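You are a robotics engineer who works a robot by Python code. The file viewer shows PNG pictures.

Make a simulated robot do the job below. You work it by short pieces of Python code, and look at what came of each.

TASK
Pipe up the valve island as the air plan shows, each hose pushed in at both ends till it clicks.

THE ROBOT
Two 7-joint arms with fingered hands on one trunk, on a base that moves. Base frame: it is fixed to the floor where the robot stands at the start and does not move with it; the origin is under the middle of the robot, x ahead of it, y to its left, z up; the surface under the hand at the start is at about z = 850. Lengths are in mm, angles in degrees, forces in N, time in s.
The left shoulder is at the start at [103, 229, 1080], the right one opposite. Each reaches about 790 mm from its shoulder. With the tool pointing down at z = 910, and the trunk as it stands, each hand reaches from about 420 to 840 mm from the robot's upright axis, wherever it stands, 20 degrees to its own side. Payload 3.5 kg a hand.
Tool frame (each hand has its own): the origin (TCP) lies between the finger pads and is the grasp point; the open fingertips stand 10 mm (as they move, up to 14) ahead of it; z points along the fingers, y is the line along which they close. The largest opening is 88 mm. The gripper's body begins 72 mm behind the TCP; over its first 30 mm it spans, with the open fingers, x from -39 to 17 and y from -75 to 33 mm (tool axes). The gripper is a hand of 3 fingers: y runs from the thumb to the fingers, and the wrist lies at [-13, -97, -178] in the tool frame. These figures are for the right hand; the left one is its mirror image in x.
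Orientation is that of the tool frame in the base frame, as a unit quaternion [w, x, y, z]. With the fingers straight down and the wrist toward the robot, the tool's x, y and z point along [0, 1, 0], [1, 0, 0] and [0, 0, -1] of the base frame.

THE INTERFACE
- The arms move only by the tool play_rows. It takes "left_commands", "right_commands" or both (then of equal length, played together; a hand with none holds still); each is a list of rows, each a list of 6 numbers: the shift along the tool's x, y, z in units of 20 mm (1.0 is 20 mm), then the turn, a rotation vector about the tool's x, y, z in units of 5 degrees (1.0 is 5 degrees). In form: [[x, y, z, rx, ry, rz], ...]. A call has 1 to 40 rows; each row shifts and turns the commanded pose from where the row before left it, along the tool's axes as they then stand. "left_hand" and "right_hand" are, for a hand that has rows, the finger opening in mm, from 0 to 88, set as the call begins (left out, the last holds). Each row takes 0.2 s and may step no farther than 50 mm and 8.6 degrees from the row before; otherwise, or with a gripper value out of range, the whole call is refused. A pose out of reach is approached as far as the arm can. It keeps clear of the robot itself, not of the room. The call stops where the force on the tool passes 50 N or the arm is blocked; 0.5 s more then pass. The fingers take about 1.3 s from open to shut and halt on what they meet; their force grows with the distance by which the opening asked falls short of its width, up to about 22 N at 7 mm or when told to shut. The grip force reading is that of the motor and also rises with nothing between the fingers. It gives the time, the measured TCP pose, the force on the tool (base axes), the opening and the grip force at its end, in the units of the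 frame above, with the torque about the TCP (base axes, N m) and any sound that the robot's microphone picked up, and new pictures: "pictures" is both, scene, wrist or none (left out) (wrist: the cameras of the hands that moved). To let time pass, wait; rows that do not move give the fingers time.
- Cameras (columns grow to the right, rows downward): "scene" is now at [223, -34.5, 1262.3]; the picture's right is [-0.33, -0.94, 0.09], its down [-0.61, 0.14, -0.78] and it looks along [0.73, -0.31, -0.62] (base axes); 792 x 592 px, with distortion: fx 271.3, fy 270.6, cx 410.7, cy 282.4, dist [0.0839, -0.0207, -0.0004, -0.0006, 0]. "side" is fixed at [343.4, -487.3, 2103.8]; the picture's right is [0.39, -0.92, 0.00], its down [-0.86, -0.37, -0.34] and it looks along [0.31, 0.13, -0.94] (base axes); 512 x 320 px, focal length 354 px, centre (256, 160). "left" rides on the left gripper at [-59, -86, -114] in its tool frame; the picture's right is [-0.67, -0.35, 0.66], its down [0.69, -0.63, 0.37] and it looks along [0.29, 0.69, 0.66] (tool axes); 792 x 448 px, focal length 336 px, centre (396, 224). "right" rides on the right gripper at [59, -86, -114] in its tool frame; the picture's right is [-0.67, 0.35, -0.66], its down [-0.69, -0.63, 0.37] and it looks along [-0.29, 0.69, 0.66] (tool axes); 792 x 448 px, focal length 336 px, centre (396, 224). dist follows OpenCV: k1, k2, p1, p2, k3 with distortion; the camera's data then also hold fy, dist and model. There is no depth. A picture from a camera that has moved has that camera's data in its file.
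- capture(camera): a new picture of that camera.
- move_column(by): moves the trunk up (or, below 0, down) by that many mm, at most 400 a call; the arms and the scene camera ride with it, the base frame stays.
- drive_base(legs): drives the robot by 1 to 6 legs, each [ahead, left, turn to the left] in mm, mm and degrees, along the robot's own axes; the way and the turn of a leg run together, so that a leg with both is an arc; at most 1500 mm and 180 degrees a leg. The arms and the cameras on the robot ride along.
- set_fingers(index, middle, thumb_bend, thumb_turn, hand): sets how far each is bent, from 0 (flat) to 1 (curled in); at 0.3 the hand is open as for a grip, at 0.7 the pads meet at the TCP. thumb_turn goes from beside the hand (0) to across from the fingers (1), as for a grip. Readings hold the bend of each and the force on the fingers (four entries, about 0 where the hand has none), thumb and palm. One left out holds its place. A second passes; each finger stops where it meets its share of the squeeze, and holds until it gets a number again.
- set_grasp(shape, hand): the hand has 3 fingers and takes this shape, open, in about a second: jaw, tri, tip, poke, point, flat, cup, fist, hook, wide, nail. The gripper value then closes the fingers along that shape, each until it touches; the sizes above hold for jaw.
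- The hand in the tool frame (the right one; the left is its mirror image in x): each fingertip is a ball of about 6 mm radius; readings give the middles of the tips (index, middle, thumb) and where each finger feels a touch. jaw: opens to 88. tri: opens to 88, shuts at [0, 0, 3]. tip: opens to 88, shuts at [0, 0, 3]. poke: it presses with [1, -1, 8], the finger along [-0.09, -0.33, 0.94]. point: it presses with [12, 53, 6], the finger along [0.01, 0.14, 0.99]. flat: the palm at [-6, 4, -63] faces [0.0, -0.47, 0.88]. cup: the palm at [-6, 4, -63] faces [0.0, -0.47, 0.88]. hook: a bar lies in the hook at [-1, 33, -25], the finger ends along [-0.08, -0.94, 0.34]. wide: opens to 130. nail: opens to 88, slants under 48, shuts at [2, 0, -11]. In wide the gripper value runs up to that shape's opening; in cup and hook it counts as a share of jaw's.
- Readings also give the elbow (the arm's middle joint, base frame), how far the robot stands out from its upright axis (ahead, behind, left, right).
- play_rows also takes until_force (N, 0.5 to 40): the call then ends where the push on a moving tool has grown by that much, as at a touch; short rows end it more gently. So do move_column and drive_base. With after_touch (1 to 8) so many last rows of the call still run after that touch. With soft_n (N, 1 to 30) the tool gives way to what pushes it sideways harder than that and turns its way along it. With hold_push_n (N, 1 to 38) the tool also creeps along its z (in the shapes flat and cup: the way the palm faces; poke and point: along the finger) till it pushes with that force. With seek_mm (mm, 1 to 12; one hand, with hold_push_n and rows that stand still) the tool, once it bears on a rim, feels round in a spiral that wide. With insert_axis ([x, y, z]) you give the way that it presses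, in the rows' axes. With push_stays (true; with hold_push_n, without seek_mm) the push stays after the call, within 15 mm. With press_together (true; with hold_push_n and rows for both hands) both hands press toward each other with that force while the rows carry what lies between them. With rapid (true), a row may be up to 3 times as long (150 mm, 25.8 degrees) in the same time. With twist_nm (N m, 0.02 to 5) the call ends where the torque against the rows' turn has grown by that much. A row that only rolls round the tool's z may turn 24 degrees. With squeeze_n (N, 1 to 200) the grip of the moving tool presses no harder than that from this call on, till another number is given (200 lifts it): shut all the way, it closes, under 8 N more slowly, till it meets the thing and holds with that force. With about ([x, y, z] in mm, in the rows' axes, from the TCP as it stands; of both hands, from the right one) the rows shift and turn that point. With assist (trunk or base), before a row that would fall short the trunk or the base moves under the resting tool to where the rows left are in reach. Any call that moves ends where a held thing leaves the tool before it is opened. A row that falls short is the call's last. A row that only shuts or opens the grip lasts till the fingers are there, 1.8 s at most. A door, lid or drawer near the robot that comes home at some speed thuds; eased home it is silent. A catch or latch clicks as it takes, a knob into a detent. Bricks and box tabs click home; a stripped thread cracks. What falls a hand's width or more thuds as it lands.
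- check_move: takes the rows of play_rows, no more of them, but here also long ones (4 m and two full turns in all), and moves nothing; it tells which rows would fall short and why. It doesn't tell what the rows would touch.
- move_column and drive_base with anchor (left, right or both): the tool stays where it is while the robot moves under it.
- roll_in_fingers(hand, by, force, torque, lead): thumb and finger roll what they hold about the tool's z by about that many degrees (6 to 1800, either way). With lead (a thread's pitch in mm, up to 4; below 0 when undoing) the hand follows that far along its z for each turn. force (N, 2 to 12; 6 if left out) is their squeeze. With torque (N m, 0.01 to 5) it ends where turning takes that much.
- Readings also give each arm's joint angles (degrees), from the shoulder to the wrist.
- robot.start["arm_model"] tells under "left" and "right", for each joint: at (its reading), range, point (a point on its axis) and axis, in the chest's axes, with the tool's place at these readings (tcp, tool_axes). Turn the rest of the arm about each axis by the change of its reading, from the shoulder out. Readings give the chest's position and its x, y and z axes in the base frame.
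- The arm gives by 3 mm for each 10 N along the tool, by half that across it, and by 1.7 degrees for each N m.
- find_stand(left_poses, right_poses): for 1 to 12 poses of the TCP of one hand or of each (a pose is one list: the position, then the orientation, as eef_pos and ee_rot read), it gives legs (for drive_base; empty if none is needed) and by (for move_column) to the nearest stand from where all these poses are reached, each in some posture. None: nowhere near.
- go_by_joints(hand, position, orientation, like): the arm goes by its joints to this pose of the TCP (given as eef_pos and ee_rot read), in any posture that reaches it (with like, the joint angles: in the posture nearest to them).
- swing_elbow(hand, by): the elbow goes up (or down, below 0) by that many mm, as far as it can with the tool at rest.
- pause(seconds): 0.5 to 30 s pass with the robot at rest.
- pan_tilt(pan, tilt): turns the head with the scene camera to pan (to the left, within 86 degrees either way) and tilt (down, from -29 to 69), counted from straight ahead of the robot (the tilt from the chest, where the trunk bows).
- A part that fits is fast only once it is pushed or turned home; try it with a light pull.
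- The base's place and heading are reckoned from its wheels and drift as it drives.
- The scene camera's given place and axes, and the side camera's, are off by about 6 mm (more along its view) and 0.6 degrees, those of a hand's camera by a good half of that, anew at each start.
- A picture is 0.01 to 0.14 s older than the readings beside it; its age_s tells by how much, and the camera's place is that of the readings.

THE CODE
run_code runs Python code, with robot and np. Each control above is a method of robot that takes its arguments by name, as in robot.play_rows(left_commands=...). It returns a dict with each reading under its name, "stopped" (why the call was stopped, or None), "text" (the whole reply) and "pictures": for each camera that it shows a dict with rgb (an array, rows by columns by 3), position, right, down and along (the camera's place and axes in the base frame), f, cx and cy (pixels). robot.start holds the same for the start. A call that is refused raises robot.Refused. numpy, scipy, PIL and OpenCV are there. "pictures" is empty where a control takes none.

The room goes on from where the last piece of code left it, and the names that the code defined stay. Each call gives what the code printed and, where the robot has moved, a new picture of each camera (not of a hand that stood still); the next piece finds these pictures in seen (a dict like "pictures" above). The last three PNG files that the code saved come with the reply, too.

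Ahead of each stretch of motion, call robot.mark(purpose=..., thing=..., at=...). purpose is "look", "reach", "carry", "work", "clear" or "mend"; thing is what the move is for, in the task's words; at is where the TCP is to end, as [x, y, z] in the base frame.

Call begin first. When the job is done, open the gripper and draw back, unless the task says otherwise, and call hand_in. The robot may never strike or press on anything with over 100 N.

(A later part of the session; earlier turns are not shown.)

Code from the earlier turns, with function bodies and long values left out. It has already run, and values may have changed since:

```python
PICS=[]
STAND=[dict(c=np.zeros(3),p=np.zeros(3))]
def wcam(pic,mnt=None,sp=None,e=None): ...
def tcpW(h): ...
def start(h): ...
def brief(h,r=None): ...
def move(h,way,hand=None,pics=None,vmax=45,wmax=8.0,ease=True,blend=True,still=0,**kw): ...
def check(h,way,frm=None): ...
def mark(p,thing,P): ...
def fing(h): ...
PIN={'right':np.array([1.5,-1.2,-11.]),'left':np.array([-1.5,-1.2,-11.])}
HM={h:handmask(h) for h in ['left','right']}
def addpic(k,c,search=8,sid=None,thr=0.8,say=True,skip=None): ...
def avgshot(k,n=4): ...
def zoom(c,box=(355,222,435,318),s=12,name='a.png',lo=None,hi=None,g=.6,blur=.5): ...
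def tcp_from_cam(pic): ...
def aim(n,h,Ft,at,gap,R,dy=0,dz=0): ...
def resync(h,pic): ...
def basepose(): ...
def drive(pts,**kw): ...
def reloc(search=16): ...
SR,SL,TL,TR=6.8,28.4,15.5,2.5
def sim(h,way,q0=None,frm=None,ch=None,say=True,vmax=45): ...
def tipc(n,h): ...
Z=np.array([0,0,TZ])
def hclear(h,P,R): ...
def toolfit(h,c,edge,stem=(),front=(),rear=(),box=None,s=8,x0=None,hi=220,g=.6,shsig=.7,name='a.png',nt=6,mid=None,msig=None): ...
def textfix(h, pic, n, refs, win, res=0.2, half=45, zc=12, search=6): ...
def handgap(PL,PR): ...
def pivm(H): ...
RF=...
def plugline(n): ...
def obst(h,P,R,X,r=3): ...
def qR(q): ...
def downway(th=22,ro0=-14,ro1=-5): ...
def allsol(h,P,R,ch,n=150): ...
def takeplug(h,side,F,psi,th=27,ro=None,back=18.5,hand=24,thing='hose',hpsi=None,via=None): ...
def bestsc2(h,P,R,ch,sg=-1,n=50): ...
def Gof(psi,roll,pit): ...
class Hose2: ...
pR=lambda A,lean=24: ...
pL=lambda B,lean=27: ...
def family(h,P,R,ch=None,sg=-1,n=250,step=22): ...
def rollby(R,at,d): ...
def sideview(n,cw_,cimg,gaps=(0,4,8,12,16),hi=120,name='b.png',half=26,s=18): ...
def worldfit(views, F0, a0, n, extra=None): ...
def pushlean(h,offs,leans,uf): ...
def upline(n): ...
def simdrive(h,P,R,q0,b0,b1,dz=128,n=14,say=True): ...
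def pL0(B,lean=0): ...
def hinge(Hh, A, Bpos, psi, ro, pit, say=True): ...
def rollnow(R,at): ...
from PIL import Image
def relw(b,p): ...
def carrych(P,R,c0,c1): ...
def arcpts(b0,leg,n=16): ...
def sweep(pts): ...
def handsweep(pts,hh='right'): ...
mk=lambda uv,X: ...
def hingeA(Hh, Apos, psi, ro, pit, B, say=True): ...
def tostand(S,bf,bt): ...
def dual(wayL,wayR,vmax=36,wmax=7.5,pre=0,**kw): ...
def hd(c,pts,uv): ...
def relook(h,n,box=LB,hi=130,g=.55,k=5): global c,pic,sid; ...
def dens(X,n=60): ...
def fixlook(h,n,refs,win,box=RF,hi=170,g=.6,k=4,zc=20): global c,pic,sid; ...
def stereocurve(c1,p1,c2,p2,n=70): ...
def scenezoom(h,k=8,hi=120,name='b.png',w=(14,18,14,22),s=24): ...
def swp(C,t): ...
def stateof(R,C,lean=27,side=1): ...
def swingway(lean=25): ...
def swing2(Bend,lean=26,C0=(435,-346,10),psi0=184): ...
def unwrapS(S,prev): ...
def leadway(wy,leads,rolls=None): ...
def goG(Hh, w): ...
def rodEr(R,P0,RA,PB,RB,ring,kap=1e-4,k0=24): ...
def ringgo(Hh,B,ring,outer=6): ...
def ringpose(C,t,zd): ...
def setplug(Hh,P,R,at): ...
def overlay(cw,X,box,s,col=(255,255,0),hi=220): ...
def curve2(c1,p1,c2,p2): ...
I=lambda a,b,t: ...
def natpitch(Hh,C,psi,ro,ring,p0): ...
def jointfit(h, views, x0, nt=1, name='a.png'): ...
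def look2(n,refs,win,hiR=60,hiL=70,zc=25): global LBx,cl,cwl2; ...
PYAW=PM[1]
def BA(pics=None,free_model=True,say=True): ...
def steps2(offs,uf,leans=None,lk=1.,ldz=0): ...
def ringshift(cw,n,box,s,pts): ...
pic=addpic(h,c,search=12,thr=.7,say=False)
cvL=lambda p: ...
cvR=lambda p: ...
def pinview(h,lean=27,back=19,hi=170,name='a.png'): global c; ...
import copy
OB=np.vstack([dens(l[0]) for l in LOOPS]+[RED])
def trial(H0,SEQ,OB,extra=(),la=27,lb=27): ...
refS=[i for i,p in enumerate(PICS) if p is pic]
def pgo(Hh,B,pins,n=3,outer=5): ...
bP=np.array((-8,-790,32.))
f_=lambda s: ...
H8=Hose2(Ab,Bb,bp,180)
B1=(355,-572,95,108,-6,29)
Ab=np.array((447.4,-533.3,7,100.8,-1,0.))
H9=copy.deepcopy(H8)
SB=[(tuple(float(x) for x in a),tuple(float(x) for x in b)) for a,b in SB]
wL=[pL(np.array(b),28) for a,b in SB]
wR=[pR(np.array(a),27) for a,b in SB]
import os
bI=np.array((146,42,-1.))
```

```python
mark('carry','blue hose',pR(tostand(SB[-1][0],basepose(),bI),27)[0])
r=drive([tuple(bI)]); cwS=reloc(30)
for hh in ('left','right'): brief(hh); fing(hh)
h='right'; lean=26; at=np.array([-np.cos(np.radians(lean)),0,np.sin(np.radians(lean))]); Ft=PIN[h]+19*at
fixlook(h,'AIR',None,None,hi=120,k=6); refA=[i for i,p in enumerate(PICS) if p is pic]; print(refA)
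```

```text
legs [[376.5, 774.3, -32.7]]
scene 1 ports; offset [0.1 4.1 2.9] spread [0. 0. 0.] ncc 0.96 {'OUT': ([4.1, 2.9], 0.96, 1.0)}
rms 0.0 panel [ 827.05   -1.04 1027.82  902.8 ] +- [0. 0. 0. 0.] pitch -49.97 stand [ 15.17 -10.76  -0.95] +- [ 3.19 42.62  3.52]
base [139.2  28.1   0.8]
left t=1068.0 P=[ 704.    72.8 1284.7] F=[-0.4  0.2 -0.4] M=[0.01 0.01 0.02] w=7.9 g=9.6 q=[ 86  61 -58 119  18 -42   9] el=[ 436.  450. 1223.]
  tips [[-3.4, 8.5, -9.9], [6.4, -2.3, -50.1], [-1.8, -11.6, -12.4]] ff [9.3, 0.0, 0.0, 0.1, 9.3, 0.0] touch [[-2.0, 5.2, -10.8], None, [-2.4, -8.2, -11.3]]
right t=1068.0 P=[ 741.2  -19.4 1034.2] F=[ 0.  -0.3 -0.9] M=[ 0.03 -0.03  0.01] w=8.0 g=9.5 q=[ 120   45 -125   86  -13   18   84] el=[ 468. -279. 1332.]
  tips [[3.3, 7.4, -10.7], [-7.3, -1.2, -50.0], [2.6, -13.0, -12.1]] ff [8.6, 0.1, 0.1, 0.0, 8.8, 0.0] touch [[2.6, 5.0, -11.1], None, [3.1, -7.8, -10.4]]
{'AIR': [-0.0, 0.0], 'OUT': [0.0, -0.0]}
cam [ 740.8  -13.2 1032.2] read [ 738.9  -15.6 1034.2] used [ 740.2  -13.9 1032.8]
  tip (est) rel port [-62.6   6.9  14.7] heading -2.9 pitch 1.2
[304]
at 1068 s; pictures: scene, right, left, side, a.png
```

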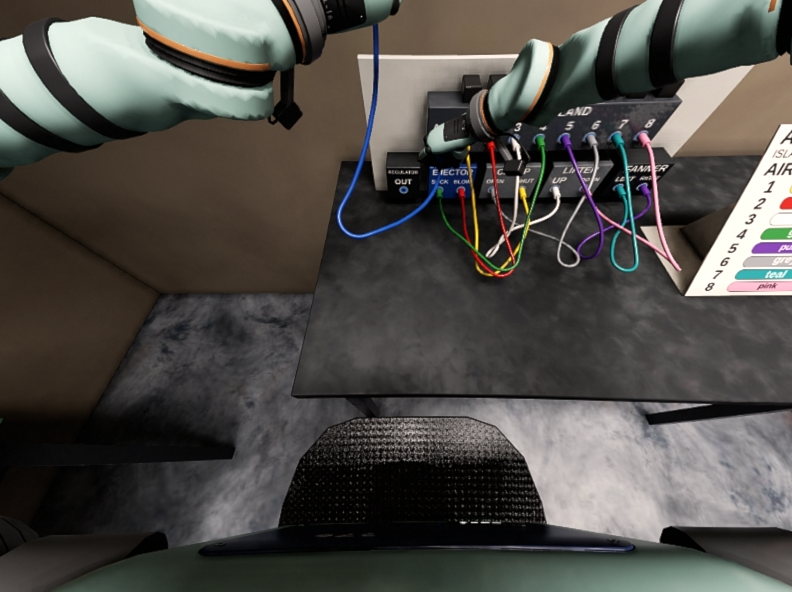

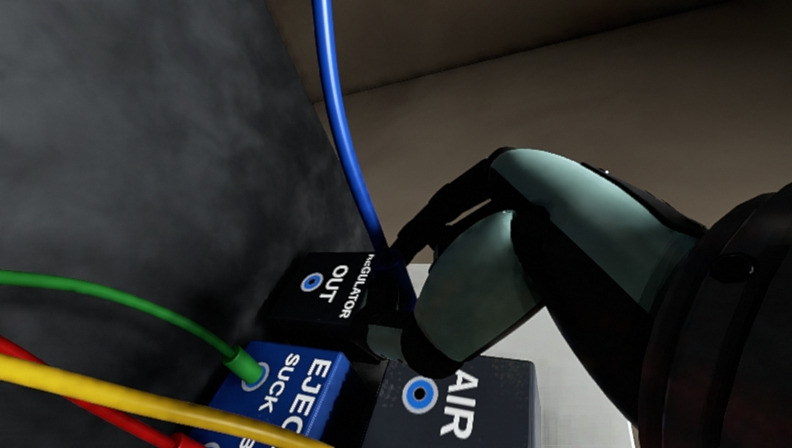

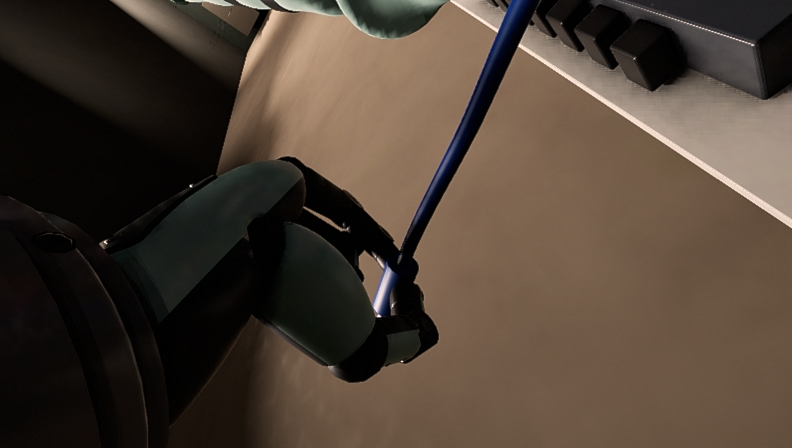

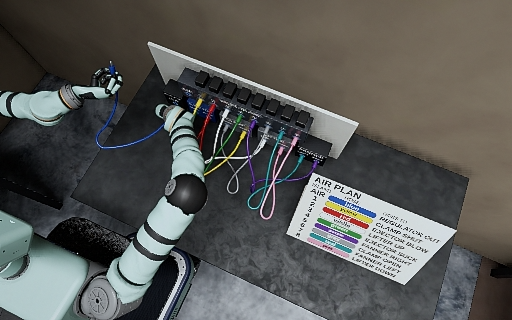

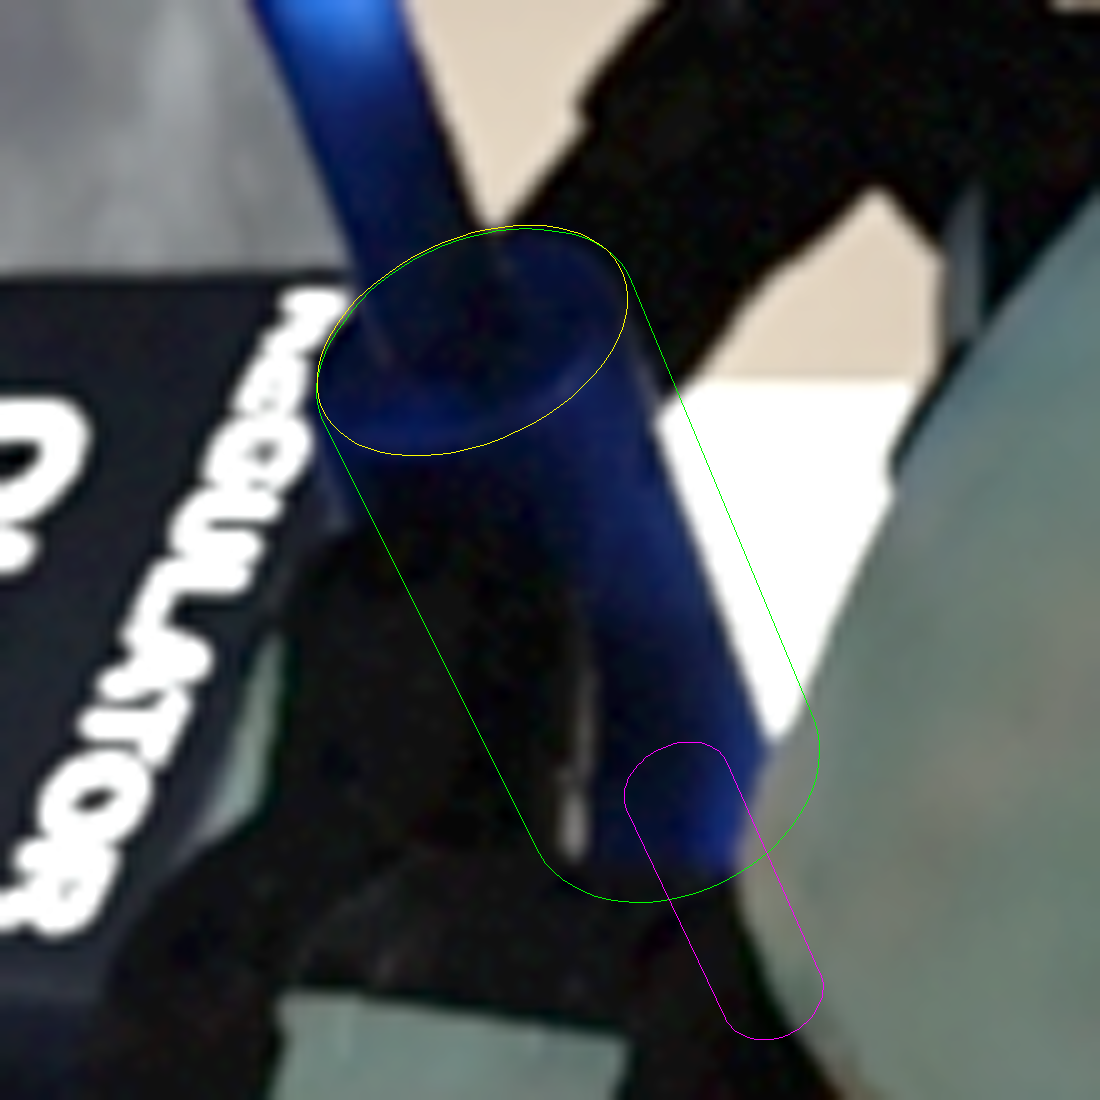

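```python
HM.setdefault('scene',np.zeros((592,792),bool)); picA=pic
print(textfix('right',picA,'SUCK',refS,(-22,12,14,58),zc=30))
cs=avgshot('scene',8); pS_=addpic('scene',cs,search=12)
old=[i for i,p in enumerate(PICS) if p['k']=='scene' and len(p['obs'])>=8]; print(old[:12], [(i,np.round(wcam(PICS[i])['position']).tolist()) for i in old[-6:]])
for n_,win in (('8',(-12,12,14,36)),('6',(-12,12,14,36)),('UP',(-16,16,14,34))):
    rf=[i for i in old if n_ in PICS[i]['obs']][-4:]
    try: print(n_,textfix('scene',pS_,n_,rf,win,zc=20,search=9))
    except Exception as e: print(n_,'failed',e)
BA([p for p in PICS if p['s']==len(STAND)-1],free_model=False); print(np.round(basepose(),1)); resync(h,picA); print(tcp_from_cam(picA)[0].round(1),tcpW(h)[0].round(1),start(h)[0].round(1))
c=picA['c']; Image.fromarray(zoom(c,RF,10,None,hi=60,g=.7)).save('a.png')
```

```text
[[0.0, -1.0, 0.95]]
[ 0.   -1.    0.95]
scene 1 ports; offset [-0.  -0.4  0.3] spread [0. 0. 0.] ncc 0.96 {'OUT': ([-0.4, 0.3], 0.96, 1.0)}
[0, 4, 7, 8, 12, 14, 20, 23, 25, 29, 33, 34] [(164, [290.0, -46.0, 1382.0]), (165, [289.0, -46.0, 1382.0]), (166, [258.0, 50.0, 1381.0]), (198, [194.0, 89.0, 1360.0]), (200, [195.0, 92.0, 1360.0]), (201, [195.0, 90.0, 1360.0])]
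[[6.6, -3.8, 0.99], [6.4, -3.8, 0.98], [6.4, -3.8, 0.98], [9.0, 9.0, 0.26]]
8 [ 6.4  -3.8   0.98]
[[3.4, -2.8, 0.96], [3.6, -2.8, 0.96], [4.0, -2.4, 0.95], [3.8, -2.8, 0.99]]
6 [ 3.7  -2.8   0.96]
[[3.6, -4.0, 0.95], [3.8, -4.0, 0.71], [3.6, -4.0, 0.96], [3.6, -3.8, 0.97]]
UP [ 3.6  -4.    0.96]
rms 0.35 panel [ 827.05   -1.04 1027.82  902.8 ] +- [0. 0. 0. 0.] pitch -49.97 stand [15.6   7.49 -2.4 ] +- [0.87 1.73 0.14]
[139.7  46.3  -0.6]
[ 742.3  -13.8 1031.6] [ 740.2  -16.4 1034.2] [ 741.3  -14.3 1032.4]
at 1068 s; pictures: a.png
```

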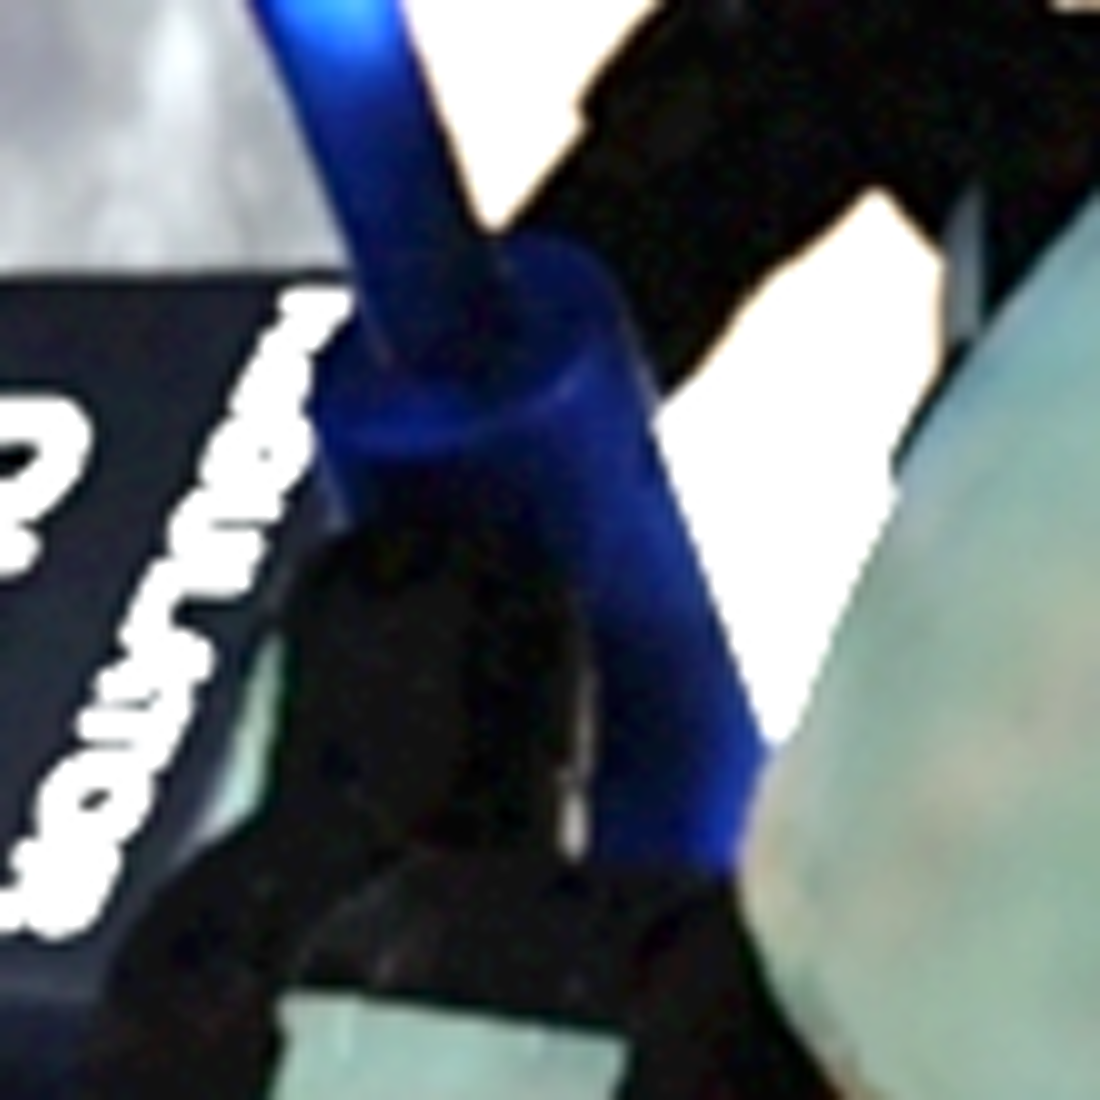

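```python
Ft,at=toolfit(h,c,[(620,315),(641,365),(663,420),(705,540),(740,645),(770,735),(316,445),(335,495)],rear=[(310,395),(322,355),(350,323),(510,235),(550,234),(590,255),(345,440),(400,450),(470,437),(540,403),(582,370)],box=RF,s=10,x0=(Ft,at),nt=3,hi=80); tipc('AIR',h)
NB=plugline('1')
for ln,ps,ro in ((27,2,3),(27,2,-3),(30,2,3),(27,4,0)):
    R_=pR(np.array((0,0,0,ps,ro,0.)),ln)[1]; P_,_=aim('AIR',h,Ft,at,-TL,R_); a_=R_@at
    print(ln,ps,ro,'head %.1f pitch %.1f'%(np.degrees(np.arctan2(a_[1],a_[0]))-PYAW,np.degrees(np.arcsin(a_[2]))),hclear(h,P_,R_),'nb',obst(h,P_,R_,NB,7),check(h,[aim('AIR',h,Ft,at,20,R_),(P_+[8,0,0],R_)]))
sim(h,[aim('AIR',h,Ft,at,20,R_),(P_+[8,0,0],R_)]); cw_,bx=scenezoom(h,hi=90)
```

```text
front [-15.6  -3.9  -2. ] axis [-0.9  -0.1   0.43] +- [0.6 0.8] lean 25.4 yaw -6.2 shift/bias [-0.8  0.6 -0.2] tip [-29.5  -5.4   4.7] +- [0.4 0.7 0.6]
  res [-1.2 -0.4  0.2  0.2 -0.3 -0.7  0.8  1.2 -1.2 -2.  -2.4  1.6  2.2  0.8 -0.   0.3  0.  -0.3 -0.2 -0.   0.1 -0.  -0.2 -0.1  0.   0.2 -0.4] pinch behind front 20.5 mid [  2.8  -1.9 -10.8] 3
  tip (est) rel port [-61.4   2.5  13.6] heading -8.0 pitch 1.3
27 2 3 head -2.6 pitch 1.1 [91. 77. 27. 26. 22. 21. 15. 61.] nb 8.0 ('every row is in reach', 2)
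27 2 -3 head -2.5 pitch 1.7 [92. 80. 28. 27. 22. 22. 15. 68.] nb 12.0 ('every row is in reach', 2)
30 2 3 head -2.8 pitch 4.1 [95. 80. 29. 29. 25. 23. 16. 65.] nb 6.0 ('every row is in reach', 2)
27 4 0 head -0.6 pitch 1.4 [89. 76. 26. 26. 22. 23. 14. 62.] nb 9.0 ('every row is in reach', 2)
0 q [ 108   41 -113   66  -30   38   77] minscore 34 lim 34 arm 150 hand 50 body 240
1 q [ 101   32 -103   44  -41   53   71] minscore 24 lim 24 arm 114 hand 6 body 232
at 1068 s; pictures: scene, side, a.png, b.png
```

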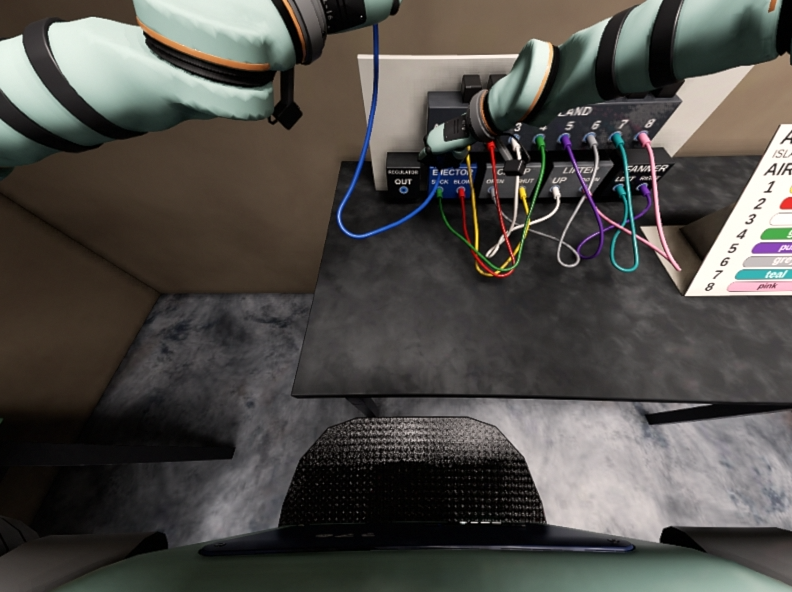

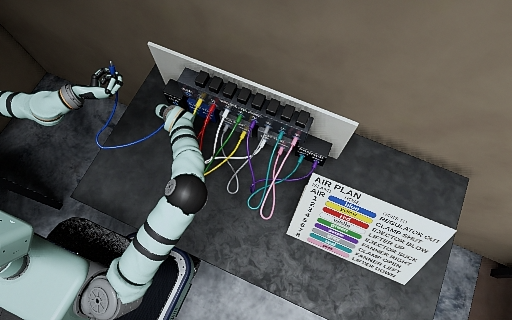

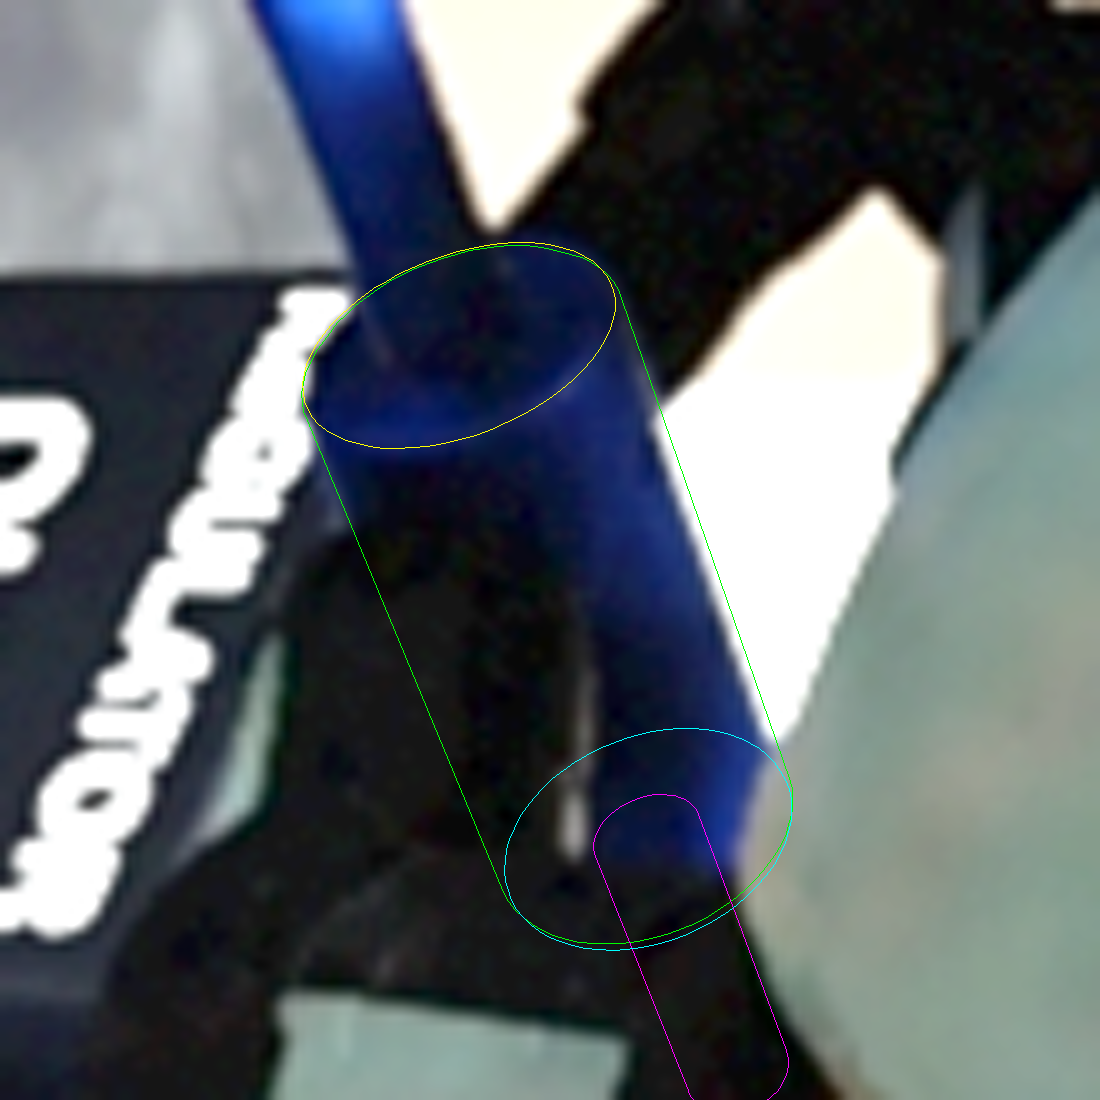

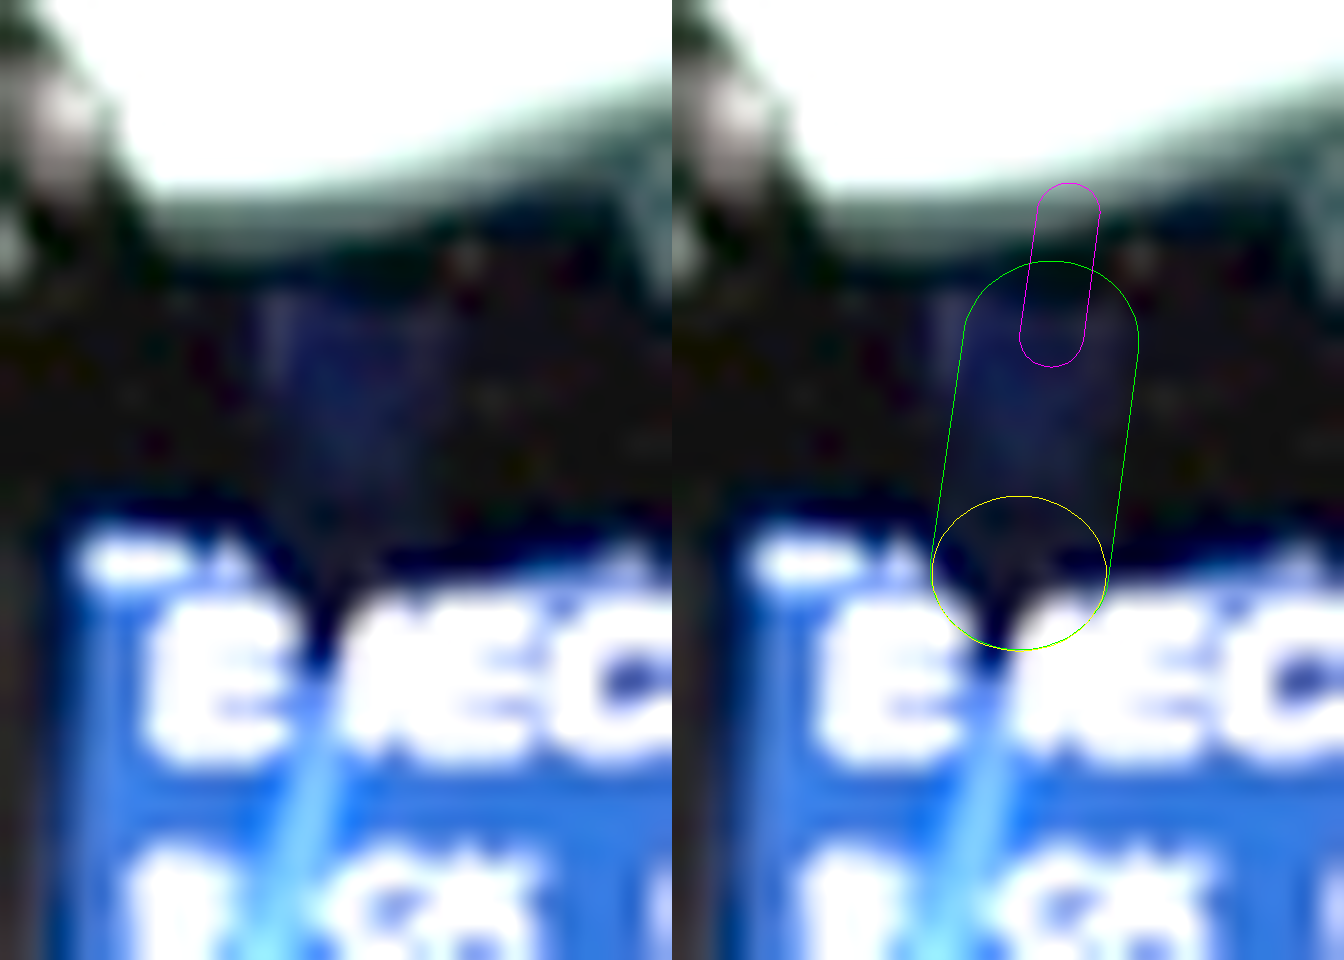

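```python
RA_=pR(np.array((0,0,0,3,0,0.)),27.5)[1]; tgt=aim('AIR',h,Ft,at,20,RA_,dy=-1)
wB=pL(np.array((728,70,424,10,-16,67.)),28); print(stateof(start('left')[1],start('left')[0]+start('left')[1]@PIN['left']-Z,28,-1).round(),handgap(wB,tgt))
mark('carry','blue hose plug to AIR',tgt[0]); r=dual([wB],[tgt],vmax=16,wmax=4)
fixlook(h,'AIR',refA,(-8,20,12,36),hi=80,k=6,zc=20)
cs=avgshot('scene',8); pS_=addpic('scene',cs,search=12)
for n_,win in (('8',(-12,12,14,36)),('UP',(-16,16,14,34))): textfix('scene',pS_,n_,[i for i in old if n_ in PICS[i]['obs']][-4:-1],win,zc=20,search=6)
BA([p for p in PICS if p['s']==len(STAND)-1],free_model=False); resync(h,pic); print(tcp_from_cam(pic)[0].round(1),tcpW(h)[0].round(1),start(h)[0].round(1)); tipc('AIR',h)
cw_,bx=scenezoom(h,hi=90)
```

```text
[695.  79. 431.  10. -17.  67.] 131.0
rows 3
left t=1070.2 P=[ 739.9   69.2 1276.2] F=[ 0.  -0.5  0.5] M=[-0.03 -0.03  0.  ] w=7.9 g=9.6 q=[ 86  57 -59 111  15 -37   7] el=[ 460.  443. 1216.] err=[ 1.3  1.  -1.5] 0.2deg
  tips [[-3.4, 8.5, -9.9], [6.4, -2.3, -50.1], [-1.8, -11.6, -12.4]] ff [9.3, 0.0, 0.1, 0.1, 9.3, 0.0] touch [[-1.5, 5.4, -10.9], None, [-2.5, -7.4, -12.3]]
right t=1070.2 P=[ 783.7  -22.3 1017.6] F=[ 0.7 -0.6 -0.4] M=[0.   0.04 0.01] w=7.9 g=9.7 q=[ 113   41 -121   69  -18   33   72] el=[ 481. -256. 1295.] err=[ 1.6 -0.1 -0.7] 0.2deg
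  tips [[3.3, 7.4, -10.7], [-7.3, -1.2, -50.0], [2.7, -12.6, -11.1]] ff [9.0, 0.0, 0.1, 0.0, 8.9, 0.0] touch [[2.3, 5.5, -11.2], None, [2.7, -8.8, -11.4]]
[[-1.0, -0.4, 1.0]]
{'OUT': [0.1, 0.0], 'AIR': [-0.1, -0.0]}
cam [ 784.9  -22.2 1017.7] read [ 783.4  -22.9 1017.6] used [ 783.9  -22.3 1017.8]
  tip (est) rel port [-18.2  -1.1  -0.5] heading -1.5 pitch 2.1
scene 1 ports; offset [-0.  -0.1  0.5] spread [0. 0. 0.] ncc 0.95 {'OUT': ([-0.1, 0.5], 0.95, 1.0)}
[[0.4, 0.4, 0.98], [0.4, 0.2, 0.98], [0.4, 0.2, 0.98]]
[[0.0, 0.2, 0.95], [0.0, 0.2, 0.69], [0.0, 0.2, 0.95]]
rms 0.33 panel [ 827.05   -1.04 1027.82  902.8 ] +- [0. 0. 0. 0.] pitch -49.97 stand [15.2   6.18 -2.33] +- [0.64 1.31 0.11]
[ 784.9  -22.2 1017.6] [ 783.4  -22.9 1017.6] [ 784.4  -22.4 1017.7]
  tip (est) rel port [-17.7  -1.1  -0.6] heading -1.5 pitch 2.1
at 1071 s; pictures: scene, right, left, side, a.png, b.png
```

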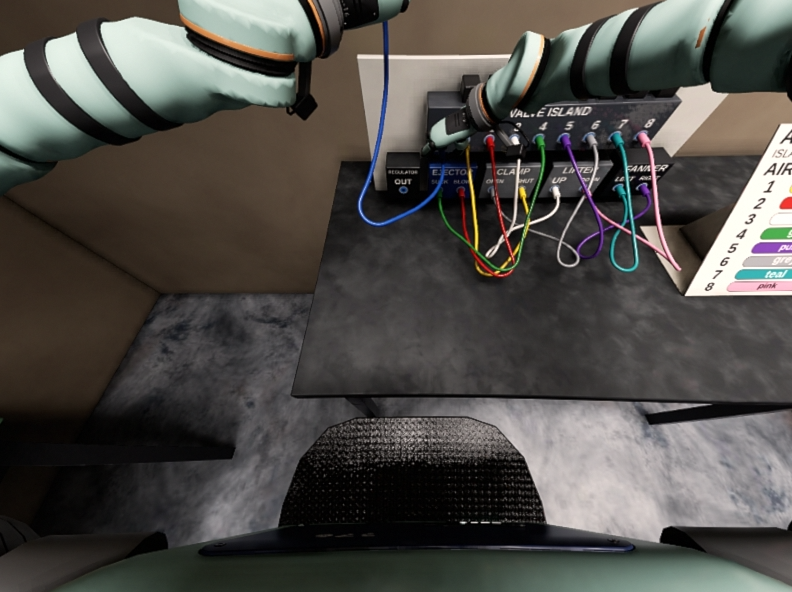

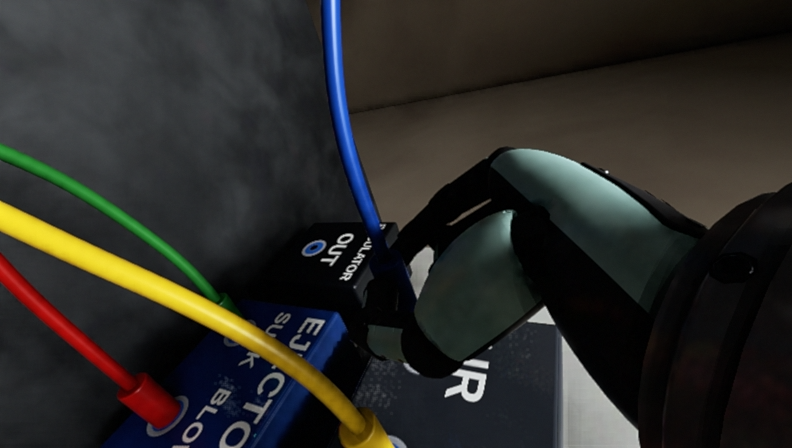

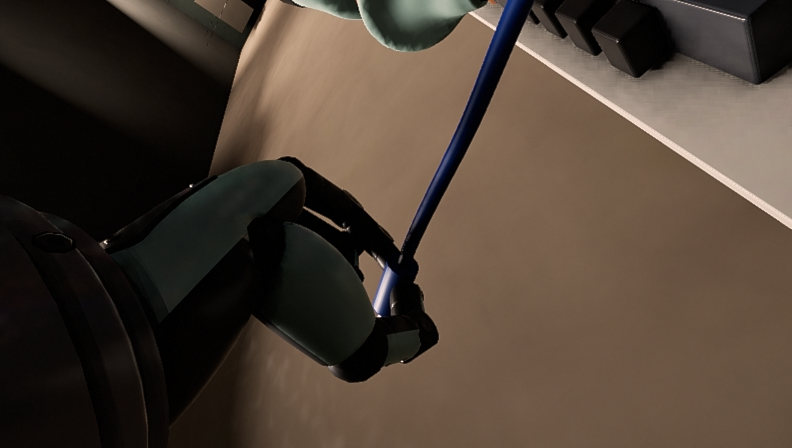

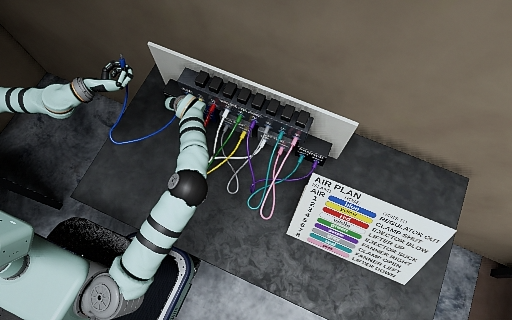

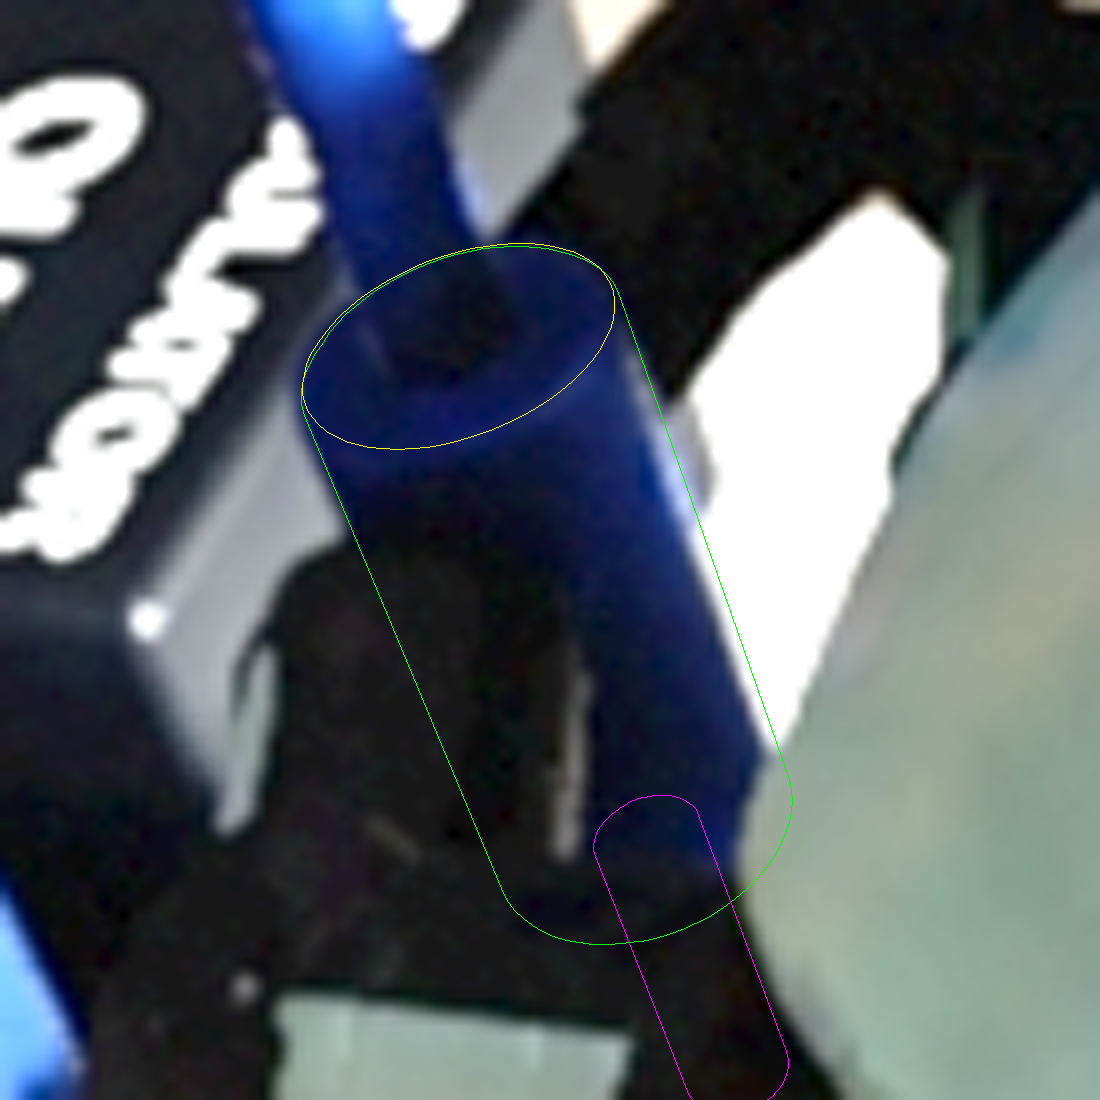

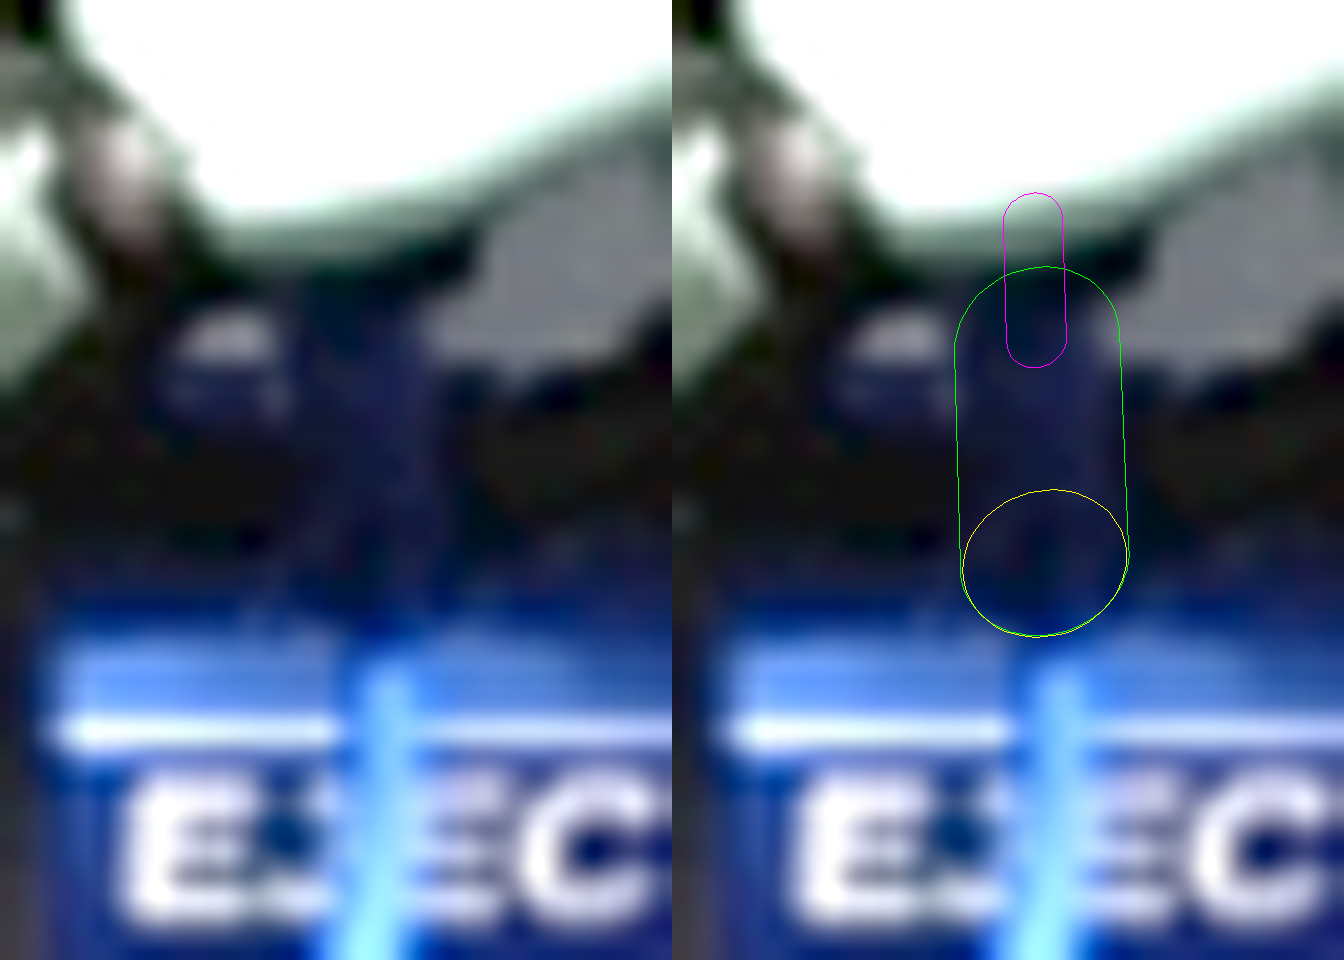

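```python
Ft,at=toolfit(h,c,[(622,320),(644,380),(690,520),(726,630),(766,740),(312,440),(330,495),(342,525)],rear=[(301,390),(312,345),(345,305),(510,238),(560,240),(600,270),(340,442),(400,455),(470,440),(540,405),(590,365)],box=RF,s=10,x0=(Ft,at),nt=2,hi=80,scn=(cw_,np.array(bx),24,[(-2,(355,340),np.array([.2,5])),(-38,(378,690),np.array([.3,5]))])); tipc('AIR',h)
```

```text
front [-15.2  -3.1  -1.2] axis [-0.89 -0.07  0.46] +- [0.6 0.6] lean 27.3 yaw -4.6 shift/bias [-0.5  0.4  0. ] tip [-28.9  -4.2   5.9] +- [0.4 0.5 0.5]
  res [-0.5 -0.  -0.3 -0.5  0.3 -0.3  0.7  0.7 -0.6 -0.7 -0.7  0.2  1.2  0.4  0.1  0.6 -0.2 -0.6  0.2  0.5 -0.2 -0.5  0.3 -0.7 -0.1 -0.1  0.   0.1  0.2  0.1 -0.4] pinch behind front 20.4 mid [  2.7  -1.5 -11. ] 2
  tip (est) rel port [-17.8   0.1  -2. ] heading 0.0 pitch 0.3
at 1071 s; pictures: a.png
```

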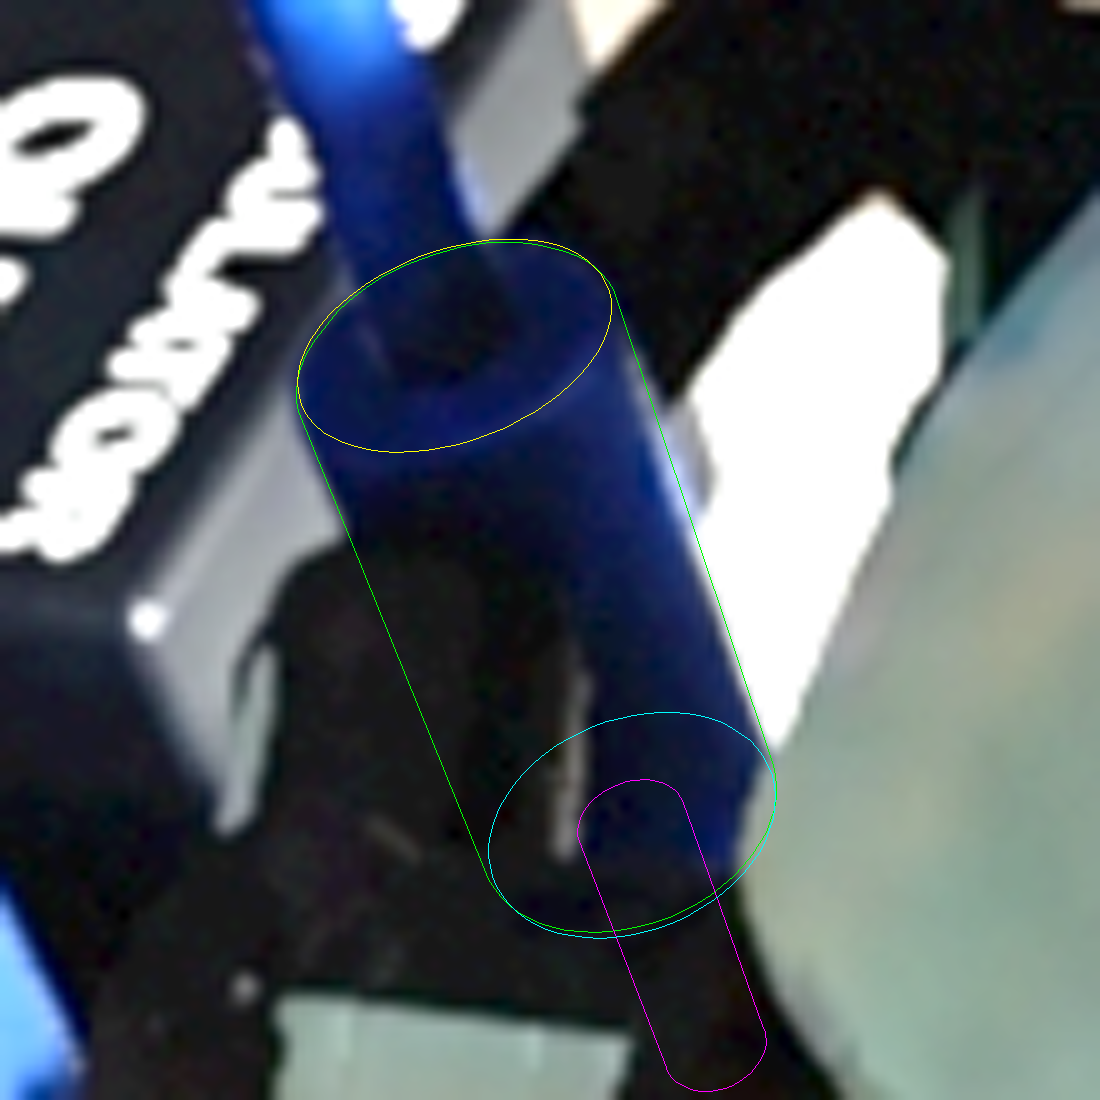

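```python
tgt=aim('AIR',h,Ft,at,5.5,start(h)[1],dy=-.2,dz=-.2); r=move(h,[tgt],vmax=9)
fixlook(h,'AIR',refA,(-8,20,12,36),hi=80,k=6,zc=20); cw_,bx=scenezoom(h,hi=90)
```

```text
right t=1071.5 P=[ 796.   -24.1 1019.6] F=[-0.1 -1.  -0.5] M=[0.01 0.01 0.  ] w=7.9 g=9.7 q=[ 112   39 -120   64  -19   37   71] el=[ 483. -251. 1285.] err=[-0.6 -1.2  0.1] 0.2deg
   left_touch : [[-1.5, 4.8, -10.9], None, [-2.3, -8.9, -11.4]]
   right_touch : [[3.5, 5.0, -11.7], None, [3.1, -8.9, -10.8]]
   right joints allow a turn about the tool's z of : [170.0, -40.0]
[[0.2, -1.2, 1.0]]
{'OUT': [0.0, 0.0], 'AIR': [-0.1, -0.0]}
cam [ 796.8  -23.  1019.7] read [ 796.1  -24.  1019.6] used [ 796.6  -23.2 1019.6]
  tip (est) rel port [-5.5 -0.4 -0.1] heading 0.1 pitch 0.3
at 1072 s; pictures: scene, right, side, a.png, b.png
```

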